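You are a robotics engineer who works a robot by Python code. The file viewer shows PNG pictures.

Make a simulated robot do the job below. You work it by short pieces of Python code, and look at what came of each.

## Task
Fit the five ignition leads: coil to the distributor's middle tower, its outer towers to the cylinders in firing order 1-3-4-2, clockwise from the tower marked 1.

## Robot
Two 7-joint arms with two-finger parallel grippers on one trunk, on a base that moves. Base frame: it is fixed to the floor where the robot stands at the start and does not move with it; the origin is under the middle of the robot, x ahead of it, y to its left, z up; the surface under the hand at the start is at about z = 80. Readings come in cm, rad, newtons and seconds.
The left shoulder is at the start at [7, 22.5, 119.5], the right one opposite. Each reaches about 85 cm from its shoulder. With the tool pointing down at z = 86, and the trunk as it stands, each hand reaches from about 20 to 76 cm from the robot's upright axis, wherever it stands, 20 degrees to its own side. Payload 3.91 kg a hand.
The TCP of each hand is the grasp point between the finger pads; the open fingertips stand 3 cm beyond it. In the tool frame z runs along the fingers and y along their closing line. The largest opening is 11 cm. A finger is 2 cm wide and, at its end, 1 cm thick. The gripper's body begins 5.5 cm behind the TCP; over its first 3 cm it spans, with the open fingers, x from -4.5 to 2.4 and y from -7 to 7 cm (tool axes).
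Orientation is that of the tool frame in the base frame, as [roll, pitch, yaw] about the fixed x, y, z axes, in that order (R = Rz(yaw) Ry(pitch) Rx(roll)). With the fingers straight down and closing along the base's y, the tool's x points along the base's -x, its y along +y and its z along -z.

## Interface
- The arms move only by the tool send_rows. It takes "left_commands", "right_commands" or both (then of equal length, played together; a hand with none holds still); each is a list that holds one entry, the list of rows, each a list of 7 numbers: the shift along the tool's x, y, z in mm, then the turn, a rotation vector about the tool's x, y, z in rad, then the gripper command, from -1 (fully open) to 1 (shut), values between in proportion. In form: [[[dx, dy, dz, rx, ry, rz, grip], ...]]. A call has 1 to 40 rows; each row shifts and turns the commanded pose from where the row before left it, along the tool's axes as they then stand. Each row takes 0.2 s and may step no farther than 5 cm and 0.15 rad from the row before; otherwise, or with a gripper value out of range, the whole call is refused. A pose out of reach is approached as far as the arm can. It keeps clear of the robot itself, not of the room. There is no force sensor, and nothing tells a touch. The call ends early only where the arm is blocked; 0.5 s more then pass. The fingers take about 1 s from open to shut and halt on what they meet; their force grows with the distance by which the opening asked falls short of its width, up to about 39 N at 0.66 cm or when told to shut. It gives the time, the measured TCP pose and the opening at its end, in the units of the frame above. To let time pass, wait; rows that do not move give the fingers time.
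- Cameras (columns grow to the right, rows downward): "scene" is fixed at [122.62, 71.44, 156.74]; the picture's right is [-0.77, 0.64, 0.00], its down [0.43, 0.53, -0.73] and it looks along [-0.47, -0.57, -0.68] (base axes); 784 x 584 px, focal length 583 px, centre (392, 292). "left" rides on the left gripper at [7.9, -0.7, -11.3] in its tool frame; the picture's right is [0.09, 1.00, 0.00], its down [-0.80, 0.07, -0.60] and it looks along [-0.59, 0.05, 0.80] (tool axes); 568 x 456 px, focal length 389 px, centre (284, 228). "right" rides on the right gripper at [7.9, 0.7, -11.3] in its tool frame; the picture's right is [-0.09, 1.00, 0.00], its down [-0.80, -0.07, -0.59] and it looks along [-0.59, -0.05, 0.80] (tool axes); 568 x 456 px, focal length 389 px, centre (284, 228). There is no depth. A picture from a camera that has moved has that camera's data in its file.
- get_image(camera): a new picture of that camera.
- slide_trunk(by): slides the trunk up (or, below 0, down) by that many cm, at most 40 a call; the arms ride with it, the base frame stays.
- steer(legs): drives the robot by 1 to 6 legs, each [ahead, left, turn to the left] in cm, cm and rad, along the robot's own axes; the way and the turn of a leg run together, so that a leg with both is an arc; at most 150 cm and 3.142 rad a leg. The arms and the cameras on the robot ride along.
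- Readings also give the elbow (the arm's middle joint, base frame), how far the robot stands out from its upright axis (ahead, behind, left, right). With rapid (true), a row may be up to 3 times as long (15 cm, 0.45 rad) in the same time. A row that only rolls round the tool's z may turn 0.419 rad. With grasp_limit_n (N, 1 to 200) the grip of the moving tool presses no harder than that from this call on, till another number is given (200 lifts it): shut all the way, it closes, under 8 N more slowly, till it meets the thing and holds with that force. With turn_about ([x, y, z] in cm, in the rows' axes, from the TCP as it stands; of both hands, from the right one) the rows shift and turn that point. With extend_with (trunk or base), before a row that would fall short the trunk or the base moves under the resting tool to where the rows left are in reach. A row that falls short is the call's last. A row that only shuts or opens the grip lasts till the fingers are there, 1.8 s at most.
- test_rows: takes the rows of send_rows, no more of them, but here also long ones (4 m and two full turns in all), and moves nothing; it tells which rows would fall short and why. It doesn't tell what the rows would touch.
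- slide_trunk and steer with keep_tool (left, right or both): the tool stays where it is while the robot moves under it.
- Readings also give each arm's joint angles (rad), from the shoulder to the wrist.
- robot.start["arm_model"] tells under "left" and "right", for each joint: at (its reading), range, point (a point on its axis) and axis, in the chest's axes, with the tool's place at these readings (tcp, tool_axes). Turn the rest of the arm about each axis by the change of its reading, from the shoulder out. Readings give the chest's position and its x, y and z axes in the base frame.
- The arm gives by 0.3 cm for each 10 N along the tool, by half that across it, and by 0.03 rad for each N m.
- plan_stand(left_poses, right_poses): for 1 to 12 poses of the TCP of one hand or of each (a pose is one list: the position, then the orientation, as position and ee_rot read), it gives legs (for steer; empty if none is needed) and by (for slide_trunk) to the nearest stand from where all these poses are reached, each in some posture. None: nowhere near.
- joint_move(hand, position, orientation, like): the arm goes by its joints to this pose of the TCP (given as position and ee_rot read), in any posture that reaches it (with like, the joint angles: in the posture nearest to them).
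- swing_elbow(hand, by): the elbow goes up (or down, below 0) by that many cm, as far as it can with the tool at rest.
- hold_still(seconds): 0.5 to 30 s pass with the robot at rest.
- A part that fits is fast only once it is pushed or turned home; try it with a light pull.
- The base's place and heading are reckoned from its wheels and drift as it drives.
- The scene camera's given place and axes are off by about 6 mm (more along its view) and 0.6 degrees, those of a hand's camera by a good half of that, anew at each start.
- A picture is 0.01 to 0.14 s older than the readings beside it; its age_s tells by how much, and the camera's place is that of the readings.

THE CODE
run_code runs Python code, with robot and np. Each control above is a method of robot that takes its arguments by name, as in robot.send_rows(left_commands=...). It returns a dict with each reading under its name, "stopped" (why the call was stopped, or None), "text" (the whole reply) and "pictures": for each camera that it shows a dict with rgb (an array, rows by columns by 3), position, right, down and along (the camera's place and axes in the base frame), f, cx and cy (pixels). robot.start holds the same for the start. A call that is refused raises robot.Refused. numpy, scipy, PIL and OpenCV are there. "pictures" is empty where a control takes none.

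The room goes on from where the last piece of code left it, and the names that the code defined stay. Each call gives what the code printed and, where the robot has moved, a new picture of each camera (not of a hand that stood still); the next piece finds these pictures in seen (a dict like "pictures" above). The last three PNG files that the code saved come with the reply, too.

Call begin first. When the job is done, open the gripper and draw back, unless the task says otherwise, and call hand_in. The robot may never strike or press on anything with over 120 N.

Request:
begin()

```text
The code runs in /workdir/runs/start0.
time_s: 0.0
left_position: [43.89, 26.34, 119.39]
left_ee_rot: [3.141, -0.001, 3.141]
left_opening: 11.03
left_joint angles: [-0.29, 2.553, 0.642, 1.773, -1.447, 0.925, 2.316]
left_elbow: [15.56, 37.84, 143.5]
right_position: [41.33, -16.33, 111.03]
right_ee_rot: [3.141, -0.001, 3.14]
right_opening: 10.98
right_joint angles: [2.429, 0.686, -1.983, 2.007, -1.461, 0.648, 2.789]
right_elbow: [23.54, -40.09, 137.36]
trunk travel left (down, up): [-69.0, 25.0]
robot x, y, heading: [-0.21, -0.19, 0.001]
stands out: [49.1, 26.5, 46.2, 47.5]
chest position: [0.44, 0.12, 119.49]
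chest axes: [[1.0, 0.0, -0.0035], [0.0, 1.0, -0.0002], [0.0035, 0.0002, 1.0]]
at 0 s; pictures: scene, right, left
```

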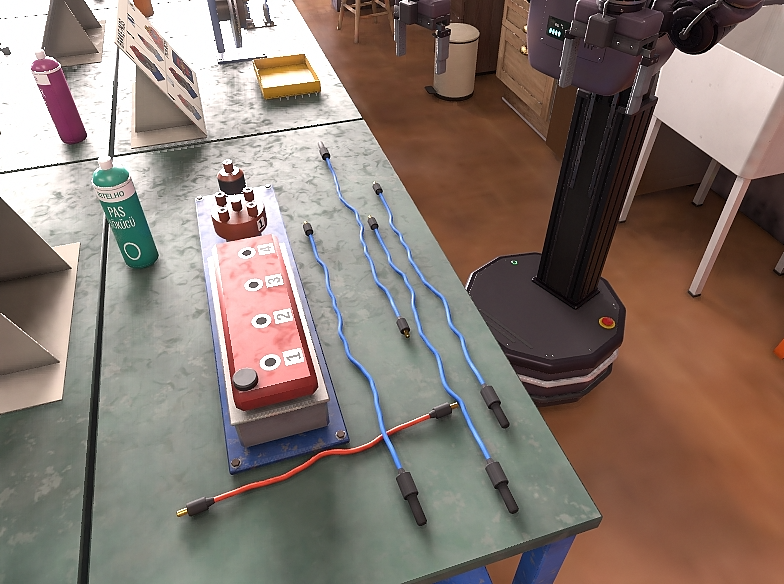

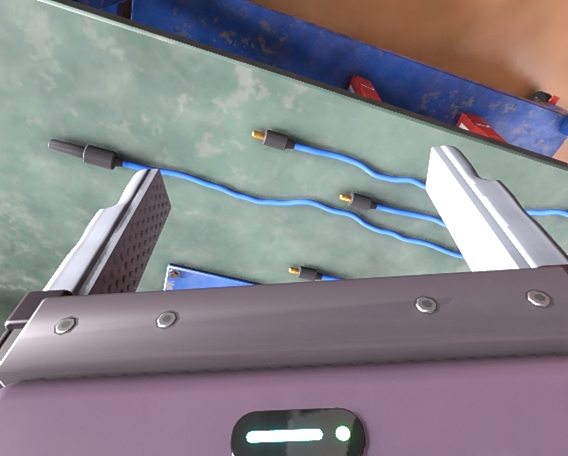

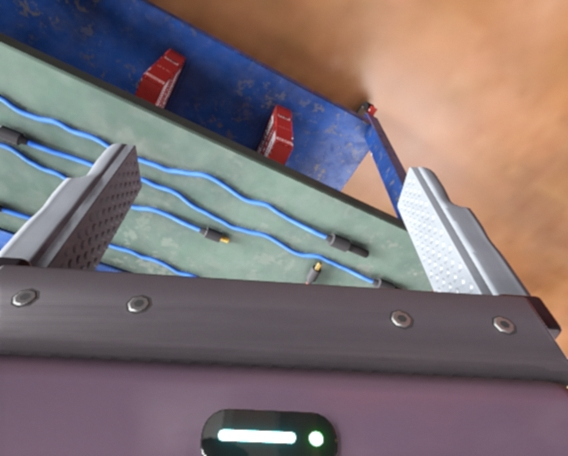

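```python
import cv2, json
from PIL import Image
s=robot.start
print(s.keys())
for k,v in s.items():
    if k not in('pictures','text'): print(k,v)
for k,p in s['pictures'].items():
    print(k,{a:(b if a!='rgb' else b.shape) for a,b in p.items()})
def crop(p,x0,y0,x1,y1,sc,name):
    im=p['rgb'] if isinstance(p,dict) else p
    c=cv2.resize(np.ascontiguousarray(im[y0:y1,x0:x1]),None,fx=sc,fy=sc,interpolation=cv2.INTER_CUBIC)
    Image.fromarray(c).save(name)
crop(s['pictures']['scene'],170,130,420,320,4,'a.png')
crop(s['pictures']['scene'],160,300,560,560,3,'b.png')
```

```text
dict_keys(['stopped', 'text', 'time_s', 'left_position', 'left_ee_rot', 'left_opening', 'left_joint angles', 'left_elbow', 'right_position', 'right_ee_rot', 'right_opening', 'right_joint angles', 'right_elbow', 'trunk travel left (down, up)', 'robot x, y, heading', 'stands out', 'chest position', 'chest axes', 'pictures', 'arm_model'])
stopped None
time_s 0.0
left_position [43.89, 26.34, 119.39]
left_ee_rot [3.141, -0.001, 3.141]
left_opening 11.03
left_joint angles [-0.29, 2.553, 0.642, 1.773, -1.447, 0.925, 2.316]
left_elbow [15.56, 37.84, 143.5]
right_position [41.33, -16.33, 111.03]
right_ee_rot [3.141, -0.001, 3.14]
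right_opening 10.98
right_joint angles [2.429, 0.686, -1.983, 2.007, -1.461, 0.648, 2.789]
right_elbow [23.54, -40.09, 137.36]
trunk travel left (down, up) [-69.0, 25.0]
robot x, y, heading [-0.21, -0.19, 0.001]
stands out [49.1, 26.5, 46.2, 47.5]
chest position [0.44, 0.12, 119.49]
chest axes [[1.0, 0.0, -0.0035], [0.0, 1.0, -0.0002], [0.0035, 0.0002, 1.0]]
arm_model {'left': {'at': [-0.28903, 2.55377, 0.64228, 1.7736, -1.44723, 0.92485, 2.31518], 'range': [[-1.15192, 2.96706], [-0.40143, 2.56563], [-2.56563, 2.56563], [0.03491, 2.51327], [-1.46608, 1.46608], [-2.00713, 2.00713], [-3.00197, 3.00197]], 'point': [[6.58, 15.48, 0.05], [6.58, 22.48, 0.05], [8.69, 27.47, 7.23], [15.34, 38.11, 24.19], [38.86, 21.9, 23.81], [42.94, 26.3, 19.32], [42.97, 26.3, 13.82]], 'axis': [[0.0, -1.0, -0.0002], [0.9595, 0.0001, -0.2816], [-0.2343, -0.5544, -0.7986], [0.4498, 0.6664, -0.5946], [-0.4031, -0.4426, -0.801], [-0.7355, 0.6775, -0.0042], [-0.006, -0.0002, 1.0]], 'slides': [False, False, False, False, False, False, False], 'tcp': [43.05, 26.31, 0.32], 'tool_axes': [[-1.0, 0.0, -0.006], [0.0, 1.0, 0.0002], [0.006, 0.0002, -1.0]]}, 'right': {'at': [2.4295, 0.68679, -1.98304, 2.00765, -1.46154, 0.64822, 2.78956], 'range': [[-1.15192, 2.96706], [-0.40143, 2.56563], [-2.56563, 2.56563], [0.03491, 2.51327], [-1.46608, 1.46608], [-2.00713, 2.00713], [-3.00197, 3.00197]], 'point': [[6.58, -15.52, 0.04], [6.58, -22.52, 0.04], [11.11, -28.23, 5.32], [23.04, -40.13, 18.01], [36.08, -14.74, 16.81], [40.37, -16.3, 10.85], [40.4, -16.3, 5.35]], 'axis': [[0.0, -1.0, -0.0002], [0.7593, 0.0001, -0.6507], [0.5032, -0.6341, 0.5871], [-0.5303, 0.3097, 0.7892], [0.7446, -0.2748, 0.6083], [0.3451, 0.9386, 0.0017], [0.0058, -0.0004, -1.0]], 'slides': [False, False, False, False, False, False, False], 'tcp':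 [40.48, -16.31, -8.15], 'tool_axes': [[-1.0, 0.0004, -0.0058], [0.0004, 1.0, -0.0004], [0.0058, -0.0004, -1.0]]}}
scene {'position': array([122.62,  71.44, 156.74]), 'right': array([-0.7716,  0.6361,  0.    ]), 'down': array([ 0.4328,  0.525 , -0.7328]), 'along': array([-0.4662, -0.5655, -0.6804]), 'f': 582.9, 'cx': 392.0, 'cy': 292.0, 'age_s': 0.022, 'rgb': (584, 784, 3)}
right {'position': array([ 33.49, -15.62, 122.42]), 'right': array([ 8.810e-02,  9.961e-01, -4.000e-04]), 'down': array([ 0.8021, -0.0708,  0.5929]), 'along': array([ 0.5905, -0.0526, -0.8052]), 'f': 389.4, 'cx': 284.0, 'cy': 228.0, 'age_s': 0.029, 'rgb': (456, 568, 3)}
left {'position': array([ 36.16,  25.44, 130.8 ]), 'right': array([-8.750e-02,  9.961e-01, -2.000e-04]), 'down': array([0.8014, 0.0705, 0.594 ]), 'along': array([ 0.5917,  0.0517, -0.8045]), 'f': 389.4, 'cx': 284.0, 'cy': 228.0, 'age_s': 0.032, 'rgb': (456, 568, 3)}
at 0 s; pictures: a.png, b.png
```

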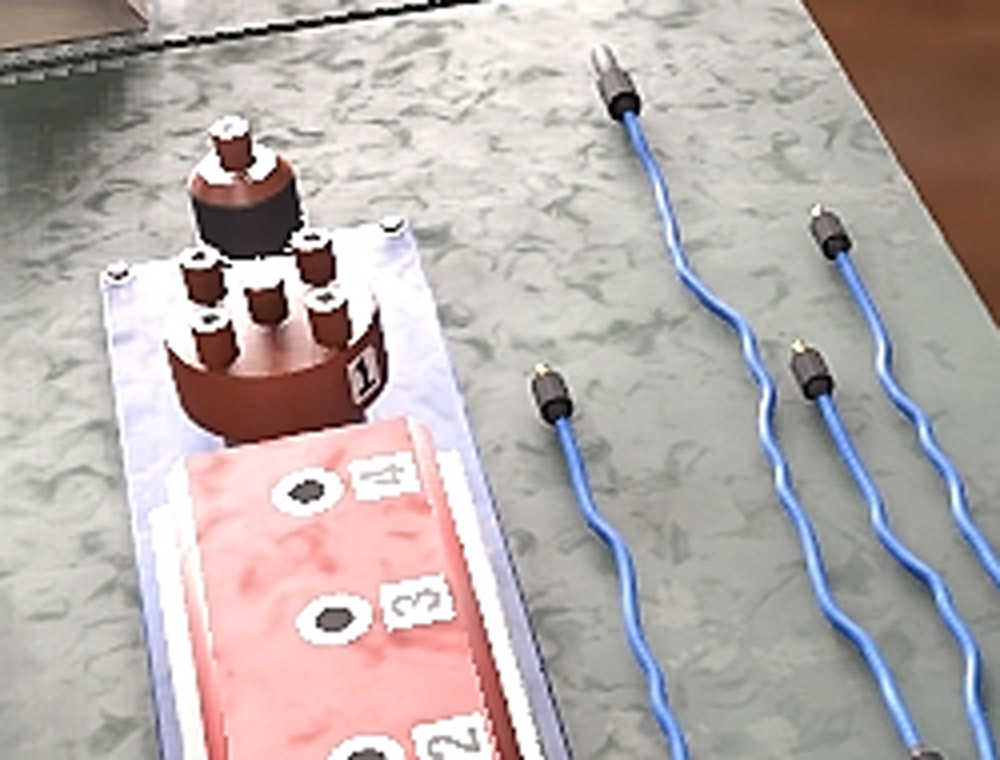

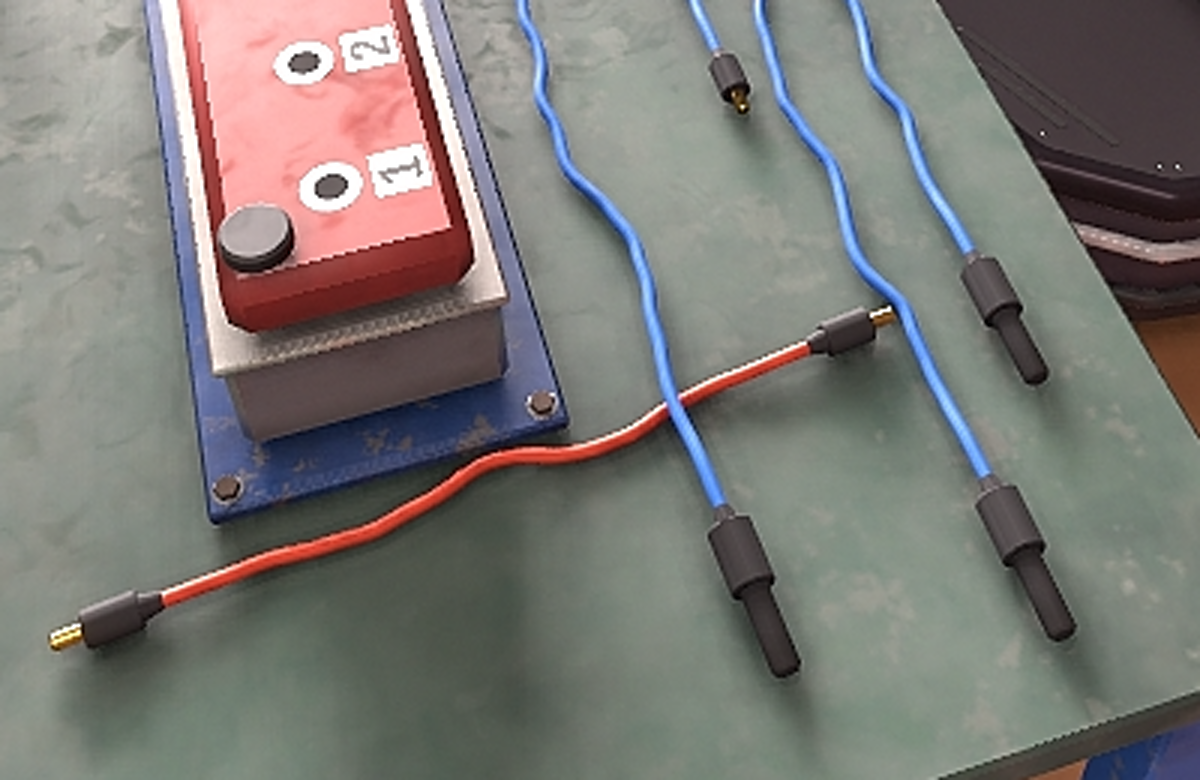

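```python
from scipy.spatial.transform import Rotation as Rot
np.set_printoptions(precision=2,suppress=True,linewidth=150)
def ray(p,u,v):
    d=np.array(p['along'])+np.array(p['right'])*(u-p['cx'])/p['f']+np.array(p['down'])*(v-p['cy'])/p['f']
    return np.array(p['position'],float),d/np.linalg.norm(d)
def onz(p,u,v,z):
    o,d=ray(p,u,v); return o+d*(z-o[2])/d[2]
def proj(p,X):
    d=np.array(X,float)-np.array(p['position']); z=d@p['along']
    return np.array([p['cx']+p['f']*(d@p['right'])/z,p['cy']+p['f']*(d@p['down'])/z])
def tri(obs):
    A=np.zeros((3,3));b=np.zeros(3);rs=[]
    for p,u,v in obs:
        o,d=ray(p,u,v);M=np.eye(3)-np.outer(d,d);A+=M;b+=M@o;rs.append((o,M))
    X=np.linalg.solve(A,b)
    return X,np.array([np.linalg.norm(M@(X-o)) for o,M in rs])
P0=s['pictures'];S=P0['scene']
print(tri([(S,376,182),(P0['right'],252,134)]))
print(tri([(S,371,216),(P0['right'],339,197)]))
print(tri([(S,306,222),(P0['right'],289,269)]))
print(tri([(S,320,142),(P0['right'],49,144)]))
print(tri([(S,408,337),(P0['left'],229,241)]))
print(tri([(S,505,427),(P0['left'],368,254)]))
print(tri([(S,458,404),(P0['left'],319,262)]))
for n,(u,v) in dict(A_t=(306,222),A_b=(423,524),B_t=(408,337),B_b=(320,142),C_t=(371,216),C_b=(514,512),D_t=(376,182),D_b=(505,427),R1=(458,404),R2=(177,514)).items():
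    print(n,onz(S,u,v,81))
for n,(u,v) in dict(c1=(602,518),c2=(362,120),pl1=(230,474),pl2=(349,443),pl3=(273,185),pl4=(195,196),bottle=(141,258)).items():
    print(n,onz(S,u,v,80))
for z in (90,95):
  for n,(u,v) in dict(c1=(270,362),c2=(261,321),c3=(253,285),c4=(247,253),t1=(252,205),coil=(227,161)).items():
    print(n,onz(S,u,v,z))
```

```text
(array([ 50.37, -21.08,  82.57]), array([0.69, 0.69]))
(array([ 59.38, -11.61,  82.23]), array([0.59, 0.59]))
(array([ 71.32, -18.84,  81.78]), array([0.86, 0.86]))
(array([ 49.94, -44.33,  82.4 ]), array([1.22, 1.22]))
(array([76.12, 19.76, 81.29]), array([0.24, 0.24]))
(array([76.79, 42.99, 81.2 ]), array([0.04, 0.04]))
(array([79.31, 35.22, 81.09]), array([0.06, 0.06]))
A_t [ 70.92 -20.92  81.  ]
A_b [96.52 46.3  81.  ]
B_t [75.96 19.28 81.  ]
B_b [ 48.35 -48.55  81.  ]
C_t [ 58.54 -13.63  81.  ]
C_b [85.87 52.9  81.  ]
D_t [ 49.03 -23.85  81.  ]
D_b [76.69 42.88 81.  ]
R1 [79.23 35.23 81.  ]
R2 [121.3   24.06  81.  ]
c1 [76.76 60.88 80.  ]
c2 [ 31.   -53.08  80.  ]
pl1 [112.78  22.62  80.  ]
pl2 [96.42 29.43 80.  ]
pl3 [ 68.06 -39.86  80.  ]
pl4 [ 84.68 -47.42  80.  ]
bottle [103.46 -33.27  80.  ]
c1 [100.67  16.24  90.  ]
c2 [97.37  7.91 90.  ]
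c3 [94.06 -0.46 90.  ]
c4 [90.57 -8.78 90.  ]
t1 [ 82.24 -21.67  90.  ]
coil [ 77.97 -40.31  90.  ]
c1 [102.31  20.37  95.  ]
c2 [99.26 12.67 95.  ]
c3 [96.2   4.93 95.  ]
c4 [92.97 -2.77 95.  ]
t1 [ 85.27 -14.69  95.  ]
coil [ 81.31 -31.94  95.  ]
at 0 s; pictures: none, as the robot has not moved
```

```python
L0=P0['left'];R0=P0['right']
e=[onz(L0,0,38,80),onz(L0,400,225,80),onz(R0,130,25,80),onz(R0,567,168,80)]
print(np.array(e))
ang=-0.382
U=np.array([np.cos(ang),np.sin(ang),0]);W=np.array([-np.sin(ang),np.cos(ang),0]);Z=np.array([0,0,1.])
def uw(X): X=np.array(X);return np.array([X@U,X@W,X[2]])
for x in e: print(uw(x))
print('leg',uw(onz(L0,370,108,3)))
for z in (10,20,30): print('shelf',z,uw(onz(L0,160,8,z)),uw(onz(L0,365,115,z)),uw(onz(R0,250,0,z)),uw(onz(R0,560,110,z)))
print('base',[onz(S,u,v,25) for u,v in [(468,280),(490,330),(540,365),(590,362),(626,330),(620,295),(500,257)]])
AM=s['arm_model']
def fk(hand,q,full=False):
    m=AM[hand];R=np.eye(3);t=np.zeros(3);pts=[];axs=[]
    for i in range(7):
        a=np.array(m['axis'][i]);a=a/np.linalg.norm(a);p=np.array(m['point'][i])
        pts.append(R@p+t);axs.append(R@a)
        Ri=Rot.from_rotvec(a*(q[i]-m['at'][i])).as_matrix()
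        t=t+R@(p-Ri@p);R=R@Ri
    T=R@np.array(m['tcp'])+t;Rt=R@np.array(m['tool_axes']).T
    return (T,Rt,np.array(pts),np.array(axs)) if full else (T,Rt)
print(fk('left',s['left_joint angles']),fk('right',s['right_joint angles']))
import os; print(os.cpu_count())
```

```text
[[ 48.44  -7.49  80.  ]
 [ 71.28  47.28  80.  ]
 [ 38.73 -31.22  80.  ]
 [ 58.6   16.65  80.  ]]
[47.74 11.11 80.  ]
[48.52 70.45 80.  ]
[ 47.57 -14.53  80.  ]
[48.17 37.29 80.  ]
leg [51.09 82.8   3.  ]
shelf 10 [52.53 13.65 10.  ] [52.2  80.16 10.  ] [50.71 -6.78 10.  ] [51.59 86.89 10.  ]
shelf 20 [50.17 15.59 20.  ] [49.87 76.6  20.  ] [49.48 -6.35 20.  ] [50.29 78.98 20.  ]
shelf 30 [47.82 17.53 30.  ] [47.54 73.03 30.  ] [48.25 -5.93 30.  ] [48.98 71.07 30.  ]
base [array([  8.62, -26.25,  25.  ]), array([19.91, -5.33, 25.  ]), array([18.9 , 13.73, 25.  ]), array([ 6.67, 22.34, 25.  ]), array([-12.66,  21.52,  25.  ]), array([-24.83,  10.98,  25.  ]), array([ -8.86, -27.75,  25.  ])]
(array([43.06, 26.32,  0.29]), array([[-1.  , -0.  ,  0.01],
       [-0.  ,  1.  , -0.  ],
       [-0.01, -0.  , -1.  ]])) (array([ 40.5 , -16.29,  -8.16]), array([[-1.  , -0.  ,  0.01],
       [-0.  ,  1.  , -0.  ],
       [-0.01, -0.  , -1.  ]]))
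2
at 0 s; pictures: none, as the robot has not moved
```

```python
def show(r):
    for k in ['stopped','time_s','left_position','left_ee_rot','left_opening','left_joint angles','right_position','right_ee_rot','right_opening','right_joint angles','robot x, y, heading','chest position','trunk travel left (down, up)']:
        if k in r: print(k,r[k])
r=robot.steer(legs=[[0,0,-0.383],[17,28,0]])
print(r['text'])
```

```text
time_s: 3.9
left_position: [76.04, 26.81, 119.49]
left_ee_rot: [-3.141, -0.001, 2.754]
left_opening: 11.03
left_joint angles: [-0.29, 2.555, 0.642, 1.773, -1.449, 0.927, 2.314]
left_elbow: [54.42, 48.52, 143.53]
right_position: [57.51, -11.67, 111.01]
right_ee_rot: [-3.14, -0.002, 2.754]
right_opening: 10.98
right_joint angles: [2.429, 0.686, -1.983, 2.007, -1.463, 0.649, 2.789]
right_elbow: [32.02, -27.25, 137.47]
trunk travel left (down, up): [-69.0, 25.0]
robot x, y, heading: [25.25, 18.77, -0.387]
stands out: [49.2, 26.5, 46.2, 47.4]
chest position: [25.73, 18.9, 119.36]
chest axes: [[0.9259, -0.3777, -0.0037], [0.3777, 0.9259, -0.0004], [0.0036, -0.0011, 1.0]]
at 4 s; pictures: scene, right, left
```

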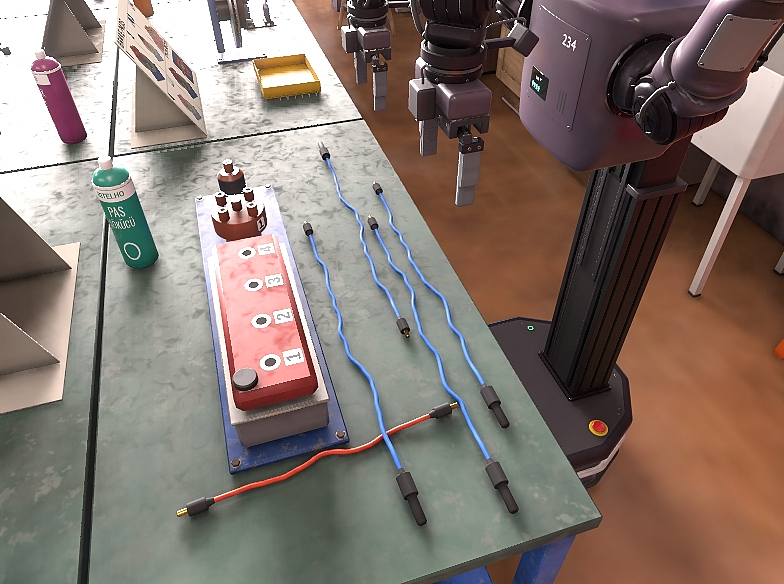

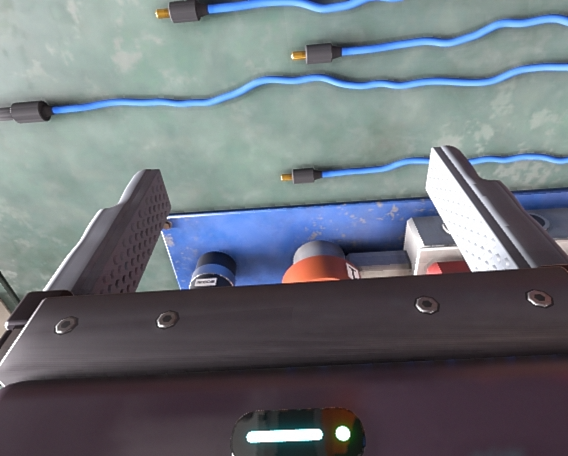

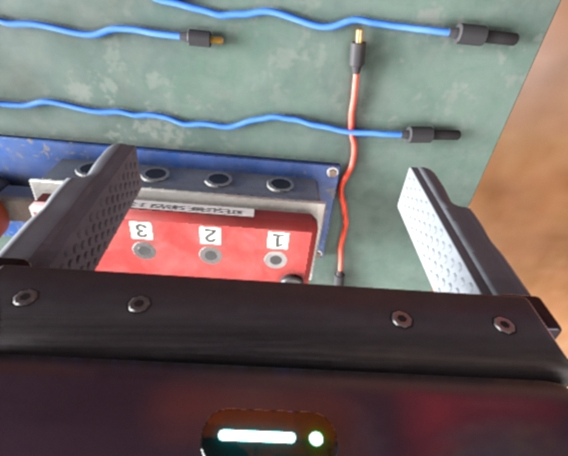

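```python
crop(seen['scene'],330,0,560,220,4,'a.png')
from scipy.optimize import least_squares
import pickle
ang=-0.387
U=np.array([np.cos(ang),np.sin(ang),0]);W=np.array([-np.sin(ang),np.cos(ang),0])
TF=np.array([U,W,Z]).T  # table->base
def b(u,w=None,z=None):
    v=np.array(u,float) if w is None else np.array([u,w,z],float)
    return TF@v
ST=dict(r)
def upd(r):
    for k,v in r.items():
        if k not in('pictures','text'): ST[k]=v
    return r
def pose(h,r=None):
    r=r or ST
    return TF.T@np.array(r[h+'_position']),TF.T@Rot.from_euler('xyz',r[h+'_ee_rot']).as_matrix()
GR={'left':-1.,'right':-1.}
def pic(c):
    r=upd(robot.get_image(camera=c));p=dict(r['pictures'][c])
    return totab(p,c,r)
def totab(p,c,r=None):
    p=dict(p)
    for k in('position','right','down','along'): p[k]=TF.T@np.array(p[k],float)
    p['name']=c
    if c!='scene': p['pose']=pose(c,r if r and c+'_position' in r else None)
    return p
r=robot.get_image(camera='left');print(r.keys());print(r['text'])
print(pose('left'),pose('right'))
```

```text
dict_keys(['stopped', 'text', 'taken', 'pictures'])
taken
(array([ 60.3 ,  53.53, 119.49]), array([[-1.,  0., -0.],
       [ 0.,  1., -0.],
       [ 0., -0., -1.]])) (array([ 57.66,  10.9 , 111.01]), array([[-1.,  0., -0.],
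       [ 0.,  1., -0.],
       [ 0., -0., -1.]]))
at 4 s; pictures: a.png
```

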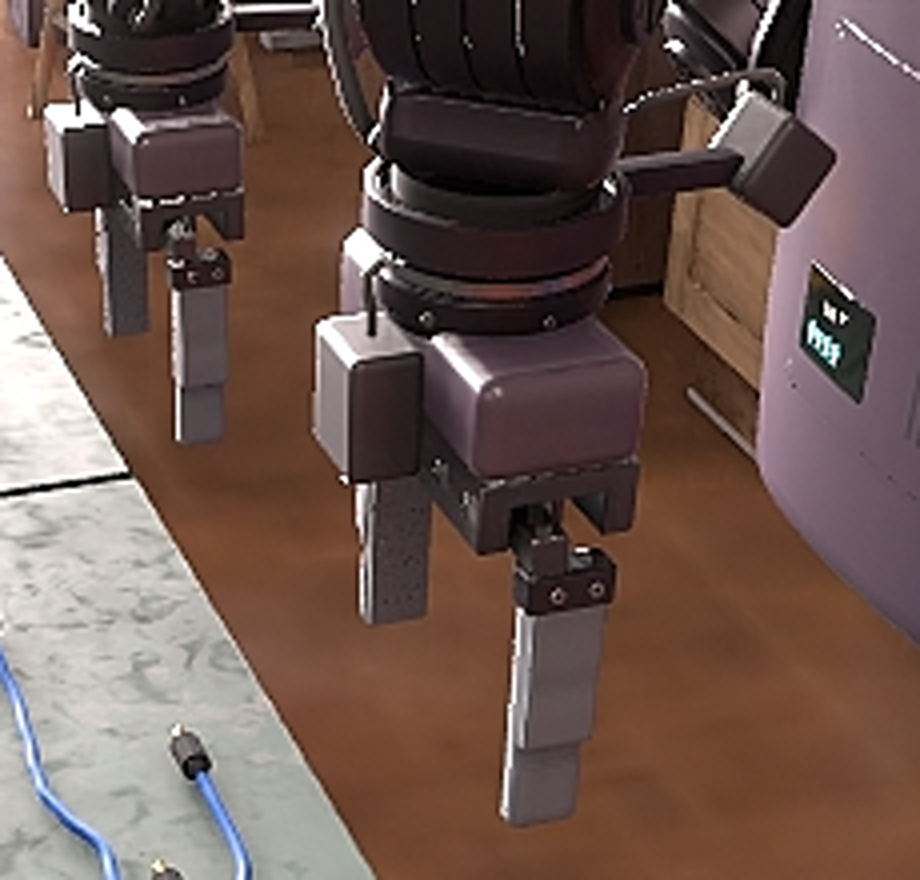

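```python
def chest():
    return TF.T@np.array(ST['chest position']),TF.T@np.array(ST['chest axes']).T
def Rtool(az,el,cam='down',roll=0):
    # az: heading of tool z (deg, 0=ahead, +left); el: deg below horizontal; cam 'down' => tool x on lower/back side
    a=np.radians(az);e=np.radians(el)
    h=np.array([np.cos(a),np.sin(a),0]);z=h*np.cos(e)-Z*np.sin(e)
    x=-h*np.sin(e)-Z*np.cos(e)
    if cam=='up': x=-x
    R=np.array([x,np.cross(z,x),z]).T
    return R@Rot.from_rotvec([0,0,np.radians(roll)]).as_matrix()
def rod(a,t):
    K=np.array([[0,-a[2],a[1]],[a[2],0,-a[0]],[-a[1],a[0],0]]);return np.eye(3)+np.sin(t)*K+(1-np.cos(t))*K@K
AMn={h:dict(ax=[np.array(a)/np.linalg.norm(a) for a in AM[h]['axis']],pt=np.array(AM[h]['point']),at=np.array(AM[h]['at']),tcp=np.array(AM[h]['tcp']),Rt=Rot.from_matrix(np.array(AM[h]['tool_axes']).T).as_matrix(),rg=np.array(AM[h]['range'])) for h in('left','right')}
def fk(hand,q):
    m=AMn[hand];R=np.eye(3);t=np.zeros(3);pts=[];axs=[]
    for i in range(7):
        a=m['ax'][i];p=m['pt'][i]
        pts.append(R@p+t);axs.append(R@a)
        Ri=rod(a,q[i]-m['at'][i]);t=t+R@(p-Ri@p);R=R@Ri
    return R@m['tcp']+t,R@m['Rt'],np.array(pts),np.array(axs)
def ik1(hand,p,R,q0,ch=None,it=60,cen=0.15):
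    c,C=ch or chest();pc=C.T@(np.array(p)-c);Rc=C.T@R
    rg=AMn[hand]['rg'];q=np.array(q0,float);mid=rg.mean(1);hw=(rg[:,1]-rg[:,0])/2
    for k in range(it):
        T,Rt,pts,axs=fk(hand,q)
        e=np.r_[(pc-T)/30,Rot.from_matrix(Rc@Rt.T).as_rotvec()]
        J=np.vstack([np.cross(axs,T-pts).T/30,axs.T])
        Ji=J.T@np.linalg.inv(J@J.T+1e-3*np.eye(6))
        g=-((q-mid)/hw)**5*cen*(k<it-10)
        dq=Ji@e+(np.eye(7)-Ji@J)@g
        n=np.abs(dq).max()
        if n>0.4:dq*=0.4/n
        q=np.clip(q+dq,rg[:,0]+.01,rg[:,1]-.01)
    T,Rt,pts,axs=fk(hand,q)
    err=np.linalg.norm(pc-T)+30*np.linalg.norm(Rot.from_matrix(Rc@Rt.T).as_rotvec())
    mar=np.minimum(q-rg[:,0],rg[:,1]-q).min()
    return q,err,mar,C@pts[3]+c
rng=np.random.default_rng(0)
def ikall(hand,p,R,n=12,ch=None):
    rg=AMn[hand]['rg'];out=[]
    for i in range(n):
        q0=ST[hand+'_joint angles'] if i==0 else rng.uniform(rg[:,0],rg[:,1])
        q,err,mar,el=ik1(hand,p,R,q0,ch)
        if err<0.2 and not any(np.abs(q-o[0]).max()<0.5 for o in out): out.append((q,mar,el))
    return sorted(out,key=lambda o:-o[1])
def rep(name,hand,p,R,ch=None):
    print(name,hand)
    for q,m,el in ikall(hand,p,R,ch=ch)[:3]: print('   ',q,round(m,2),el)
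print(chest())
for cam in('down','up'):
    el=45 if cam=='down' else 25
    rep('dist '+cam,'right',[85,15,100],Rtool(0,el,cam))
    rep('dist az30 '+cam,'right',[85,15,100],Rtool(40,el,cam))
    rep('cyl '+cam,'left',[85,48,100],Rtool(0,el,cam))
    rep('cyl az-30 '+cam,'left',[85,48,100],Rtool(-30,el,cam))
    c2='up' if cam=='down' else 'down'
    rep('pick '+cam,'right',[60,12,83],Rtool(-90,90-el,c2))
    rep('pick '+cam,'left',[60,72,83],Rtool(90,90-el,c2))
```

```text
(array([ 16.69,  27.21, 119.36]), array([[ 1.,  0.,  0.],
       [-0.,  1.,  0.],
       [-0., -0.,  1.]]))
dist down right
    [ 0.76  0.22 -0.38  1.49 -0.83 -1.31  1.2 ] 0.62 [44.96 -1.02 99.36]
    [ 1.42  0.55 -1.34  1.44 -1.08 -0.7   2.19] 0.38 [ 49.68  -9.25 115.96]
    [ 0.62 -0.1  -0.33  1.52  0.68 -1.34 -0.36] 0.31 [42.17  8.18 96.26]
dist az30 down right
    [ 1.53  0.71 -1.52  1.39 -0.8  -0.01  1.53] 0.67 [ 47.24 -13.43 118.42]
cyl down left
    [ 0.7   0.29 -0.16  1.52 -0.97 -1.25  1.14] 0.49 [43.37 57.83 98.55]
    [ 1.26  0.74 -1.12  1.5  -1.06 -0.69  1.96] 0.41 [ 45.85  68.52 113.08]
    [-1.12  2.52  0.89  1.57 -0.69 -0.27  2.49] 0.03 [ 46.53  65.98 129.26]
cyl az-30 down left
    [ 1.16  0.79 -0.93  1.4  -1.03 -0.26  1.35] 0.44 [ 44.08  69.92 111.5 ]
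    [-1.04  2.44  0.68  1.51 -0.29  0.15  2.02] 0.11 [ 44.59  68.02 130.04]
pick down right
    [ 1.74 -0.23 -2.49  1.43 -1.46  0.3   1.47] 0.01 [ 52.04  12.71 122.83]
pick down left
    [ 0.42 -0.39  0.51  1.65  1.4  -0.35  2.65] 0.01 [36.28 39.14 94.41]
dist up right
    [ 0.88  0.61 -0.99  1.68 -0.18 -1.02 -1.89] 0.83 [ 43.53 -11.25 103.92]
    [ 1.55  0.67 -1.76  1.67 -0.47 -0.88 -1.04] 0.8 [ 47.98 -12.42 118.53]
    [ 0.38 -0.3  -0.15  1.66  0.49 -0.85  2.66] 0.1 [35.57 13.87 93.53]
dist az30 up right
    [ 1.38  0.87 -1.57  1.55 -0.29 -0.03 -1.69] 0.96 [ 43.72 -17.   115.46]
    [ 0.94  0.76 -0.9   1.52 -0.6  -0.14 -2.  ] 0.87 [ 42.34 -14.95 106.96]
    [-1.14  2.52  0.59  1.56  0.25 -0.02 -1.17] 0.01 [ 46.71 -11.89 128.28]
cyl up left
    [ 1.29  0.92 -1.47  1.73 -0.34 -0.79 -1.39] 0.79 [ 42.35  72.32 114.11]
    [ 0.68  0.72 -0.69  1.73 -0.28 -0.89 -1.98] 0.78 [ 39.07  68.6  102.15]
    [ 0.38 -0.33  0.15  1.73  0.22 -0.92  2.63] 0.08 [35.77 40.36 93.67]
cyl az-30 up left
    [ 1.21  1.02 -1.35  1.61 -0.34 -0.1  -1.73] 0.91 [ 39.6   74.3  113.74]
    [-1.06  2.4   0.47  1.61  0.25 -0.08 -1.15] 0.1 [ 43.91  69.32 129.  ]
    [ 1.94 -0.37  2.3   1.5   1.08 -0.75 -0.08] 0.03 [ 50.35  40.18 128.36]
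pick up right
    [ 1.79  0.15 -2.28  1.67 -1.32  0.11 -1.71] 0.15 [ 52.73   1.76 124.59]
pick up left
    [-0.01  0.4   0.18  1.82 -0.13 -1.81  1.52] 0.2 [25.04 61.82 91.92]
    [ 0.01  0.59 -0.1   1.79  0.62 -1.84  1.05] 0.17 [25.65 66.27 94.41]
    [ 1.79 -0.39  2.29  1.81  0.49  0.14 -1.4 ] 0.01 [ 51.19  39.63 124.23]
at 4 s; pictures: none, as the robot has not moved
```

```python
def pic(c):
    r=robot.get_image(camera=c);return totab(r['pictures'][c],c)
S=pic('scene');L=pic('left');Rr=pic('right')
print(tri([(S,270,362),(L,275,260)]),tri([(S,261,321),(L,210,255)]),tri([(S,253,285),(L,145,250)]))
print(tri([(S,343,434),(L,332,172)]),tri([(S,268,186),(Rr,167,225)]))
print(tri([(S,458,404),(L,359,29)]),tri([(S,423,524),(L,460,134)]),tri([(S,514,512),(L,519,39)]),tri([(S,408,337),(L,224,40)]))
print(tri([(S,376,182),(Rr,156,13)]),tri([(S,371,216),(Rr,291,55)]),tri([(S,306,222),(Rr,280,178)]))
def onu(p,u,v,uu,ax=0):
    o,d=ray(p,u,v); return o+d*(uu-o[ax])/d[ax]
print(onu(S,227,161,86.3),onu(S,236,197,86.3),onu(S,104,160,108))
```

```text
(array([86.98, 54.55, 91.52]), array([0.16, 0.16])) (array([87.03, 45.83, 91.44]), array([0.24, 0.24])) (array([87.07, 37.21, 91.43]), array([0.36, 0.36]))
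(array([78.75, 62.15, 80.53]), array([0.04, 0.04])) (array([78.9 , -6.84, 81.81]), array([0.96, 0.96]))
(array([59.95, 62.24, 80.59]), array([0.02, 0.02])) (array([71.71, 78.85, 79.97]), array([0., 0.])) (array([59.38, 81.25, 80.6 ]), array([0.04, 0.04])) (array([62.76, 46.41, 80.64]), array([0.27, 0.27]))
(array([54.61, -0.8 , 82.56]), array([0.56, 0.56])) (array([59.3 , 11.13, 81.98]), array([0.49, 0.49])) (array([73.2 ,  8.65, 81.42]), array([0.64, 0.64]))
[ 86.3  154.62 180.13] [ 86.3  174.08 195.8 ] [108.     9.87 103.65]
at 4 s; pictures: none, as the robot has not moved
```

```python
def eul(R): return Rot.from_matrix(TF@R).as_euler('xyz').tolist()
def jmove(h,p,R,like=None):
    kw=dict(hand=h,position=b(p).tolist(),orientation=eul(R))
    if like is not None: kw['like']=[float(x) for x in like]
    r=upd(robot.joint_move(**kw));st(h,r,p,R);return r
def st(h,r=None,p=None,R=None):
    pp,RR=pose(h)
    t=f"{h} p={pp} open={ST[h+'_opening']} q={np.array(ST[h+'_joint angles'])} t={ST['time_s']}"
    if p is not None: t+=f" err={pp-np.array(p)} rot={np.degrees(Rot.from_matrix(RR@R.T).as_rotvec())}"
    if r is not None and r.get('stopped'): t+=' STOPPED '+str(r['stopped'])
    print(t)
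CMD={}
def mkrows(h,wps,step=3.,rstep=0.12,start=None,about=None):
    # wps: list of (p,R,grip or None); straight line + slerp
    p0,R0=start or pose(h);rows=[];g=GR[h]
    for wp in wps:
        p1,R1=np.array(wp[0],float),wp[1]
        if len(wp)>2 and wp[2] is not None: g=wp[2]
        rv=Rot.from_matrix(R0.T@R1).as_rotvec()
        n=int(max(1,np.ceil(np.linalg.norm(p1-p0)/step),np.ceil(np.linalg.norm(rv)/rstep)))
        pa,Ra=p0,R0
        for i in range(1,n+1):
            pb=p0+(p1-p0)*i/n;Rb=R0@Rot.from_rotvec(rv*i/n).as_matrix()
            rows.append([float(x) for x in (*(Ra.T@(pb-pa)*10),*(rv/n),g)]);pa,Ra=pb,Rb
        p0,R0=p1,R1
    return rows,g
def test(h,wps,**kw):
    rows,g=mkrows(h,wps,step=50,rstep=1.0)
    r=robot.test_rows(**{h+'_commands':[rows]});print(r['text']);return r
def go(h,wps,step=3.,rstep=0.12,quiet=False,**kw):
    rows,g=mkrows(h,wps,step,rstep)
    for i in range(0,len(rows),40):
        r=upd(robot.send_rows(**{h+'_commands':[rows[i:i+40]]},**kw))
        if r.get('stopped'): print(r['text'][:600]);break
    GR[h]=g
    if not quiet or r.get('stopped'): st(h,r,wps[-1][0],wps[-1][1])
    return r
R_=Rtool(10,45,'up')
sol=ikall('right',[80,8,110],R_);print(sol)
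r=jmove('right',[80,8,110],R_,sol[0][0])
R_=Rtool(-10,45,'up')
sol=ikall('left',[80,48,110],R_);print(sol)
r=jmove('left',[80,48,110],R_,sol[0][0]);print(r['text'])
```

```text
[(array([ 1.71,  0.87, -1.43,  1.72, -1.17, -0.35, -0.98]), np.float64(0.29382471373408015), array([ 43.86, -16.99, 122.56])), (array([ 0.65, -0.08, -0.04,  1.82,  0.33, -1.7 ,  2.73]), np.float64(0.27695991094655525), array([42.98,  7.07, 96.8 ])), (array([ 0.73,  0.04, -0.24,  1.75,  0.98, -1.75,  2.29]), np.float64(0.2579217301050112), array([44.8 ,  3.98, 98.41])), (array([-0.79,  2.42,  0.83,  1.78, -0.74, -0.07, -0.7 ]), np.float64(0.1443283209628956), array([ 40.91, -13.99, 135.  ])), (array([ 0.77, -0.3 ,  0.39,  1.75, -1.02, -1.75, -2.65]), np.float64(0.10445179252500353), array([44.63, 12.74, 99.81]))]
right p=[ 79.95   8.   110.12] open=10.98 q=[ 1.76  0.88 -1.47  1.75 -1.16 -0.33 -0.96] t=9.4 err=[-0.05 -0.    0.12] rot=[-0.03  0.02  0.06]
[(array([ 1.9 ,  0.91, -1.68,  1.74, -1.07, -0.25, -0.95]), np.float64(0.4009976508248958), array([ 42.29,  72.15, 125.43])), (array([-0.75,  2.39,  0.79,  1.79, -0.72, -0.05, -0.72]), np.float64(0.17642278534965383), array([ 40.09,  69.07, 134.84])), (array([ 0.78, -0.31,  0.44,  1.75, -1.  , -1.77, -2.72]), np.float64(0.09411353566588426), array([45.08, 41.36, 99.95]))]
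left p=[ 79.99  47.94 109.93] open=11.03 q=[ 1.92  0.93 -1.69  1.77 -1.06 -0.25 -0.94] t=14.7 err=[-0.01 -0.06 -0.07] rot=[-0.32 -0.04 -0.22]
time_s: 14.7
left_position: [92.17, 14.2, 109.93]
left_ee_rot: [3.134, -0.787, -0.56]
left_opening: 11.03
left_joint angles: [1.915, 0.927, -1.688, 1.766, -1.058, -0.25, -0.939]
left_elbow: [66.12, 51.23, 125.66]
right_position: [77.1, -22.71, 109.97]
right_ee_rot: [3.141, -0.785, -0.211]
right_opening: 10.98
right_joint angles: [1.723, 0.883, -1.433, 1.747, -1.176, -0.351, -0.965]
right_elbow: [33.82, -32.6, 122.8]
trunk travel left (down, up): [-69.0, 25.0]
robot x, y, heading: [25.25, 18.77, -0.387]
stands out: [67.5, 26.5, 52.4, 51.6]
chest position: [25.92, 18.79, 119.21]
chest axes: [[0.9259, -0.3778, -0.0045], [0.3778, 0.9259, 0.0], [0.0042, -0.0017, 1.0]]
at 15 s; pictures: scene, right, left
```

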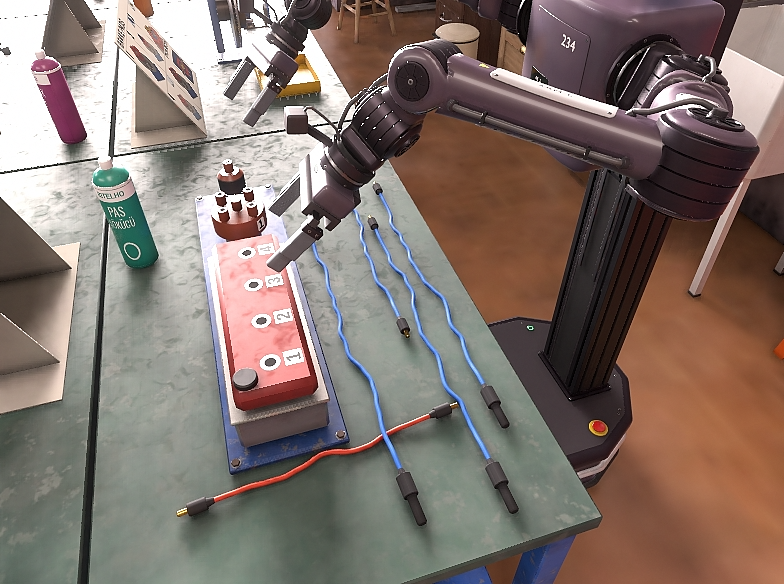

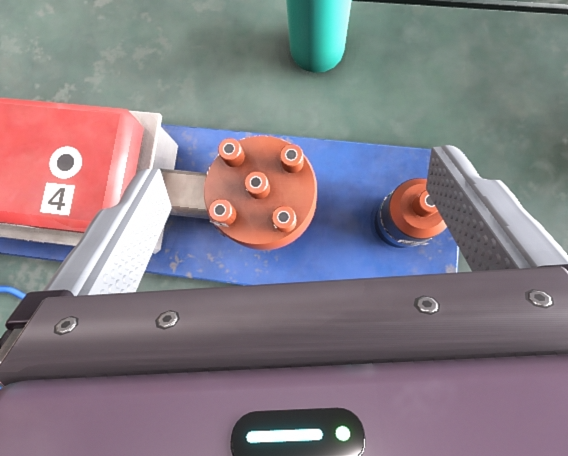

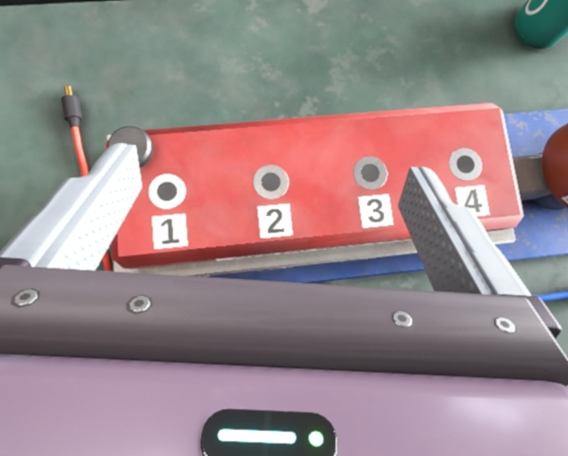

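```python
S=pic('scene');L=pic('left');Rr=pic('right')
print(tri([(S,251,205),(Rr,219,209)]),tri([(S,227,161),(Rr,428,200)]),tri([(S,247,253),(Rr,66,162),(L,465,163)]))
V=[L,Rr]
def look(h,target,R,dist,px=(284,190)):
    # TCP pose so that target appears at pixel px, dist away from the camera
    cp,cr,cd,ca=CAM[h]
    d=ca+cr*(px[0]-284)/389.4+cd*(px[1]-228)/389.4;d/=np.linalg.norm(d)
    return np.array(target)-R@(cp+d*dist)
CAM={}
for h,p in(('left',L),('right',Rr)):
    pp,RR=p['pose'];CAM[h]=[RR.T@(p['position']-pp),RR.T@p['right'],RR.T@p['down'],RR.T@p['along']];print(CAM[h])
for az,el,d in[(0,15,24),(40,25,24),(-20,30,25),(60,45,25)]:
    R_=Rtool(az,el,'up');p=look('right',[87,12,92],R_,d)
    q,err,mar,elb=ik1('right',p,R_,ST['right_joint angles']);print(az,el,p,q,err,mar)
```

```text
(array([83.84, 14.73, 92.34]), array([0.78, 0.78])) (array([86.41, -2.12, 92.84]), array([1.02, 1.02])) (array([86.55, 29.41, 91.7 ]), array([0.93, 0.58, 0.65]))
[array([  7.96,  -0.8 , -11.11]), array([0.09, 1.  , 0.  ]), array([-0.8 ,  0.07, -0.6 ]), array([-0.59,  0.05,  0.8 ])]
[array([  7.86,   0.83, -11.44]), array([-0.09,  1.  , -0.  ]), array([-0.8 , -0.07, -0.59]), array([-0.59, -0.05,  0.8 ])]
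0 15 [79.29 11.76 98.62] [ 1.21  0.9  -1.68  1.92  0.35 -1.   -1.81] 3.2989821816265625e-14 0.5941336828593216
40 25 [82.22  7.67 99.86] [ 1.24  1.08 -1.39  1.65 -0.35  0.06 -1.78] 3.827827387028582e-14 0.8617889647234036
-20 30 [ 81.05  13.86 101.26] [ 1.7   0.42 -1.78  1.6  -1.35 -0.93 -0.07] 1.3369034428393882e-14 0.11722753730011126
60 45 [ 85.44   8.73 102.56] [ 1.67  0.73 -1.67  1.14 -0.87  0.5  -2.  ] 2.060501461684831e-14 0.5921652471184411
at 15 s; pictures: none, as the robot has not moved
```

```python
go('left',[([74,55,112],Rtool(-25,35,'up'))]);V.append(pic('left'))
for az,el,d in[(0,18,27),(40,25,27),(60,45,27),(-10,32,28)]:
    R_=Rtool(az,el,'up');p=look('right',[87,10,92.5],R_,d)
    go('right',[(p,R_)]);V.append(pic('right'))
    pp,RR=V[-1]['pose'];print(RR.T@(V[-1]['position']-pp))
def sheet(ps,name,cols=2,sc=1):
    ims=[cv2.resize(p['rgb'] if isinstance(p,dict) else p,None,fx=sc,fy=sc,interpolation=cv2.INTER_CUBIC) for p in ps]
    while len(ims)%cols: ims.append(np.zeros_like(ims[0]))
    Image.fromarray(np.vstack([np.hstack(ims[i:i+cols]) for i in range(0,len(ims),cols)])).save(name)
sheet(V[3:],'a.png')
for i in range(3):
    r=upd(robot.hold_still(seconds=0.5));print(r['right_position'],r['right_ee_rot'],robot.get_image(camera='right')['pictures']['right']['position'])
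```

```text
left p=[ 73.84  54.8  111.95] open=11.03 q=[ 1.9   1.4  -1.64  2.01 -0.83 -0.05 -1.35] t=16.0 err=[-0.16 -0.2  -0.05] rot=[0.33 0.03 0.54]
right p=[ 77.73   9.65 101.9 ] open=10.98 q=[ 1.5   1.01 -1.83  2.05 -0.04 -1.02 -1.4 ] t=18.1 err=[0.06 0.02 0.13] rot=[-0.12 -0.08 -0.13]
[  7.81   0.77 -11.39]
right p=[ 80.8    4.41 102.72] open=10.98 q=[ 1.61  1.19 -1.8   1.72 -0.25  0.15 -1.66] t=19.9 err=[-0.21 -0.07 -0.12] rot=[-0.14  0.07 -0.03]
[  7.93   0.95 -11.44]
right p=[ 85.28   6.23 105.03] open=10.98 q=[ 1.85  0.76 -1.92  1.18 -0.73  0.64 -1.89] t=21.4 err=[ 0.01 -0.03  0.03] rot=[0.34 0.06 0.16]
[  7.98   0.87 -11.36]
right p=[ 79.75  11.04 104.73] open=10.98 q=[ 1.77  0.69 -1.74  1.83 -1.15 -0.83 -0.39] t=24.2 err=[-0.01  0.19  0.09] rot=[ 0.21 -0.14 -0.12]
[  8.03   0.81 -11.2 ]
[78.05, -19.85, 104.72] [-3.137, -1.011, -0.568] [ 73.16 -17.77 117.45]
[78.05, -19.85, 104.72] [-3.137, -1.011, -0.568] [ 73.15 -17.77 117.46]
[78.04, -19.86, 104.72] [-3.137, -1.011, -0.568] [ 73.15 -17.78 117.46]
at 26 s; pictures: scene, right, left, a.png
```

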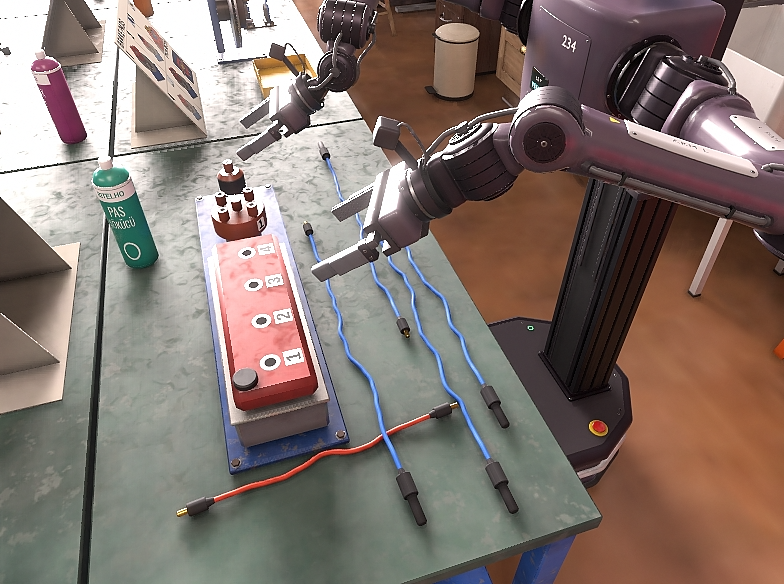

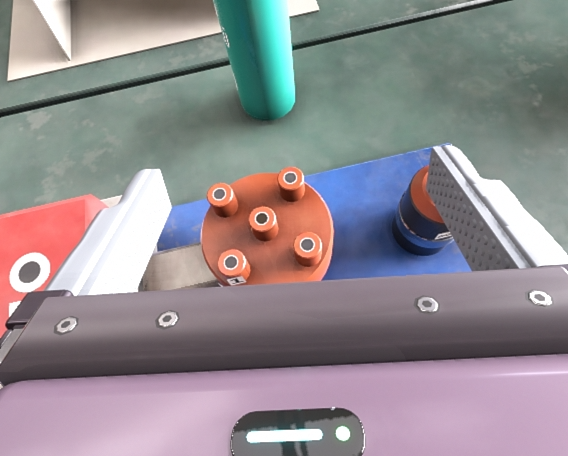

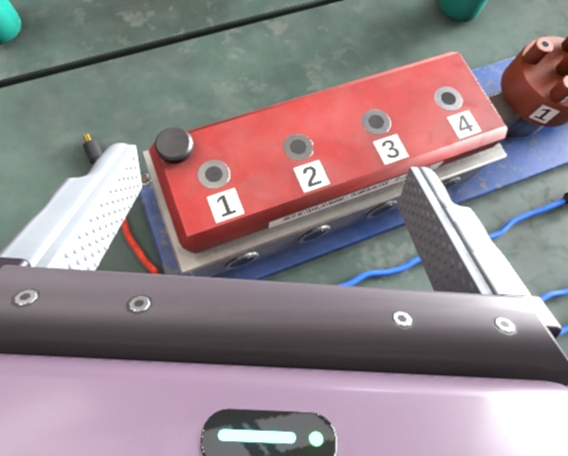

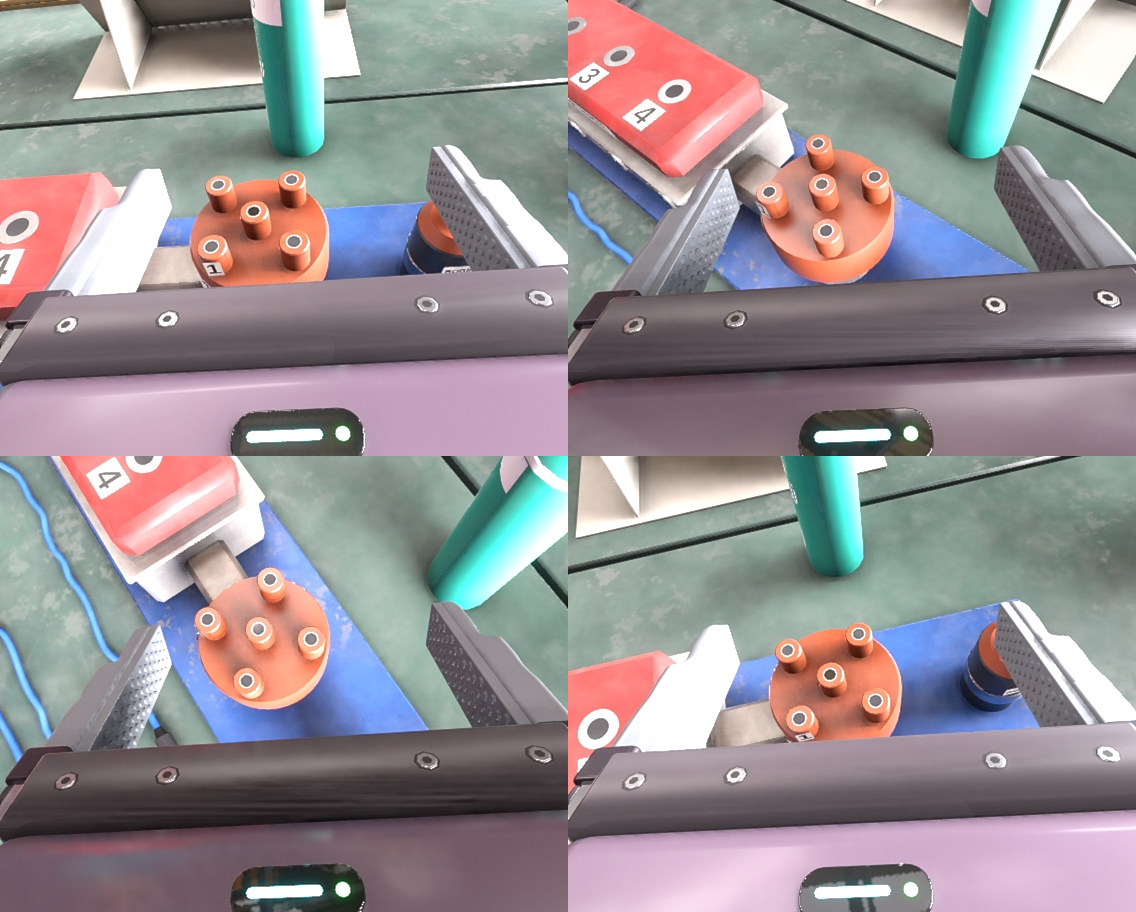

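```python
R_=Rtool(10,30,'up');go('right',[(look('right',[87,-3,92.5],R_,26),R_)]);V.append(pic('right'))
R_=Rtool(50,20,'up');go('right',[(look('right',[87,-3,92.5],R_,27),R_)]);V.append(pic('right'))
R_=Rtool(30,30,'up');go('right',[([74,-8,108],R_)]);V.append(pic('right'))
for tg,az,el,d in[([87,46,91.5],0,20,28),([87,35,91.5],-45,25,29),([87,14,92.5],-55,25,30),([87,14,92.5],-25,30,28),([87,40,91.5],-60,50,30)]:
    R_=Rtool(az,el,'up');p=look('left',tg,R_,d)
    q,err,mar,elb=ik1('left',p,R_,ST['left_joint angles']);print(p,q,err,mar)
    if err>0.1: continue
    go('left',[(p,R_)]);V.append(pic('left'))
sheet(V[7:],'a.png',cols=3)
```

```text
right p=[ 80.6   -4.6  102.61] open=10.98 q=[ 1.78  1.29 -1.93  1.85 -0.39 -0.32 -1.37] t=27.4 err=[ 0.15 -0.11 -0.02] rot=[-0.34 -0.17  0.15]
right p=[ 81.57 -10.17 102.  ] open=10.98 q=[ 1.64  1.22 -1.96  1.28 -0.07  0.79 -1.76] t=29.8 err=[ 0.07 -0.03 -0.09] rot=[0.24 0.25 0.05]
right p=[ 73.69  -7.88 107.88] open=10.98 q=[ 1.92  1.57 -1.87  1.9  -0.58  0.18 -1.66] t=31.8 err=[-0.31  0.12 -0.12] rot=[ 0.04 -0.16 -0.11]
[ 77.09  46.42 101.94] [ 1.25  1.09 -1.52  2.06 -0.12 -0.97 -1.49] 6.384387633973714e-14 0.4522706669821446
left p=[ 77.48  46.23 101.91] open=11.03 q=[ 1.61  1.05 -1.9   2.06 -0.16 -0.97 -1.27] t=33.9 err=[ 0.39 -0.19 -0.03] rot=[-0.01 -0.07 -0.03]
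[ 80.59  42.06 103.59] [ 1.41  1.05 -1.51  1.72 -0.38  0.07 -1.71] 2.7015790589402473e-14 0.7952817850397211
left p=[ 80.55  42.07 103.64] open=11.03 q=[ 1.7   1.05 -1.9   1.75 -0.21  0.09 -1.58] t=35.8 err=[-0.04  0.01  0.05] rot=[0.15 0.38 0.31]
[ 81.63  22.55 105.42] [ 1.47  0.58 -1.53  1.52 -0.42 -0.02 -1.66] 7.557666789937935e-14 0.9773845849503289
left p=[ 81.39  22.52 105.47] open=11.03 q=[ 1.7   0.57 -1.84  1.56 -0.23  0.02 -1.46] t=38.4 err=[-0.24 -0.02  0.05] rot=[-0.08 -0.13 -0.04]
[ 79.97  17.74 104.5 ] [ 1.49  0.31 -1.48  1.56 -0.7  -0.73 -1.17] 6.175423665300113e-14 0.7116661431331908
left p=[ 80.14  17.83 104.51] open=11.03 q=[ 1.69  0.29 -1.73  1.58 -0.65 -0.63 -0.95] t=40.7 err=[0.16 0.1  0.01] rot=[-0.15  0.21  0.1 ]
[ 85.6   43.44 107.47] [ 1.84  0.62 -1.78  1.08 -0.96  0.56 -1.92] 6.026626358885503e-14 0.5098220973918647
left p=[ 85.65  43.48 107.47] open=11.03 q=[ 1.92  0.63 -1.93  1.15 -0.83  0.61 -1.82] t=43.1 err=[0.06 0.05 0.  ] rot=[-0.09 -0.18 -0.41]
at 43 s; pictures: scene, right, left, a.png
```

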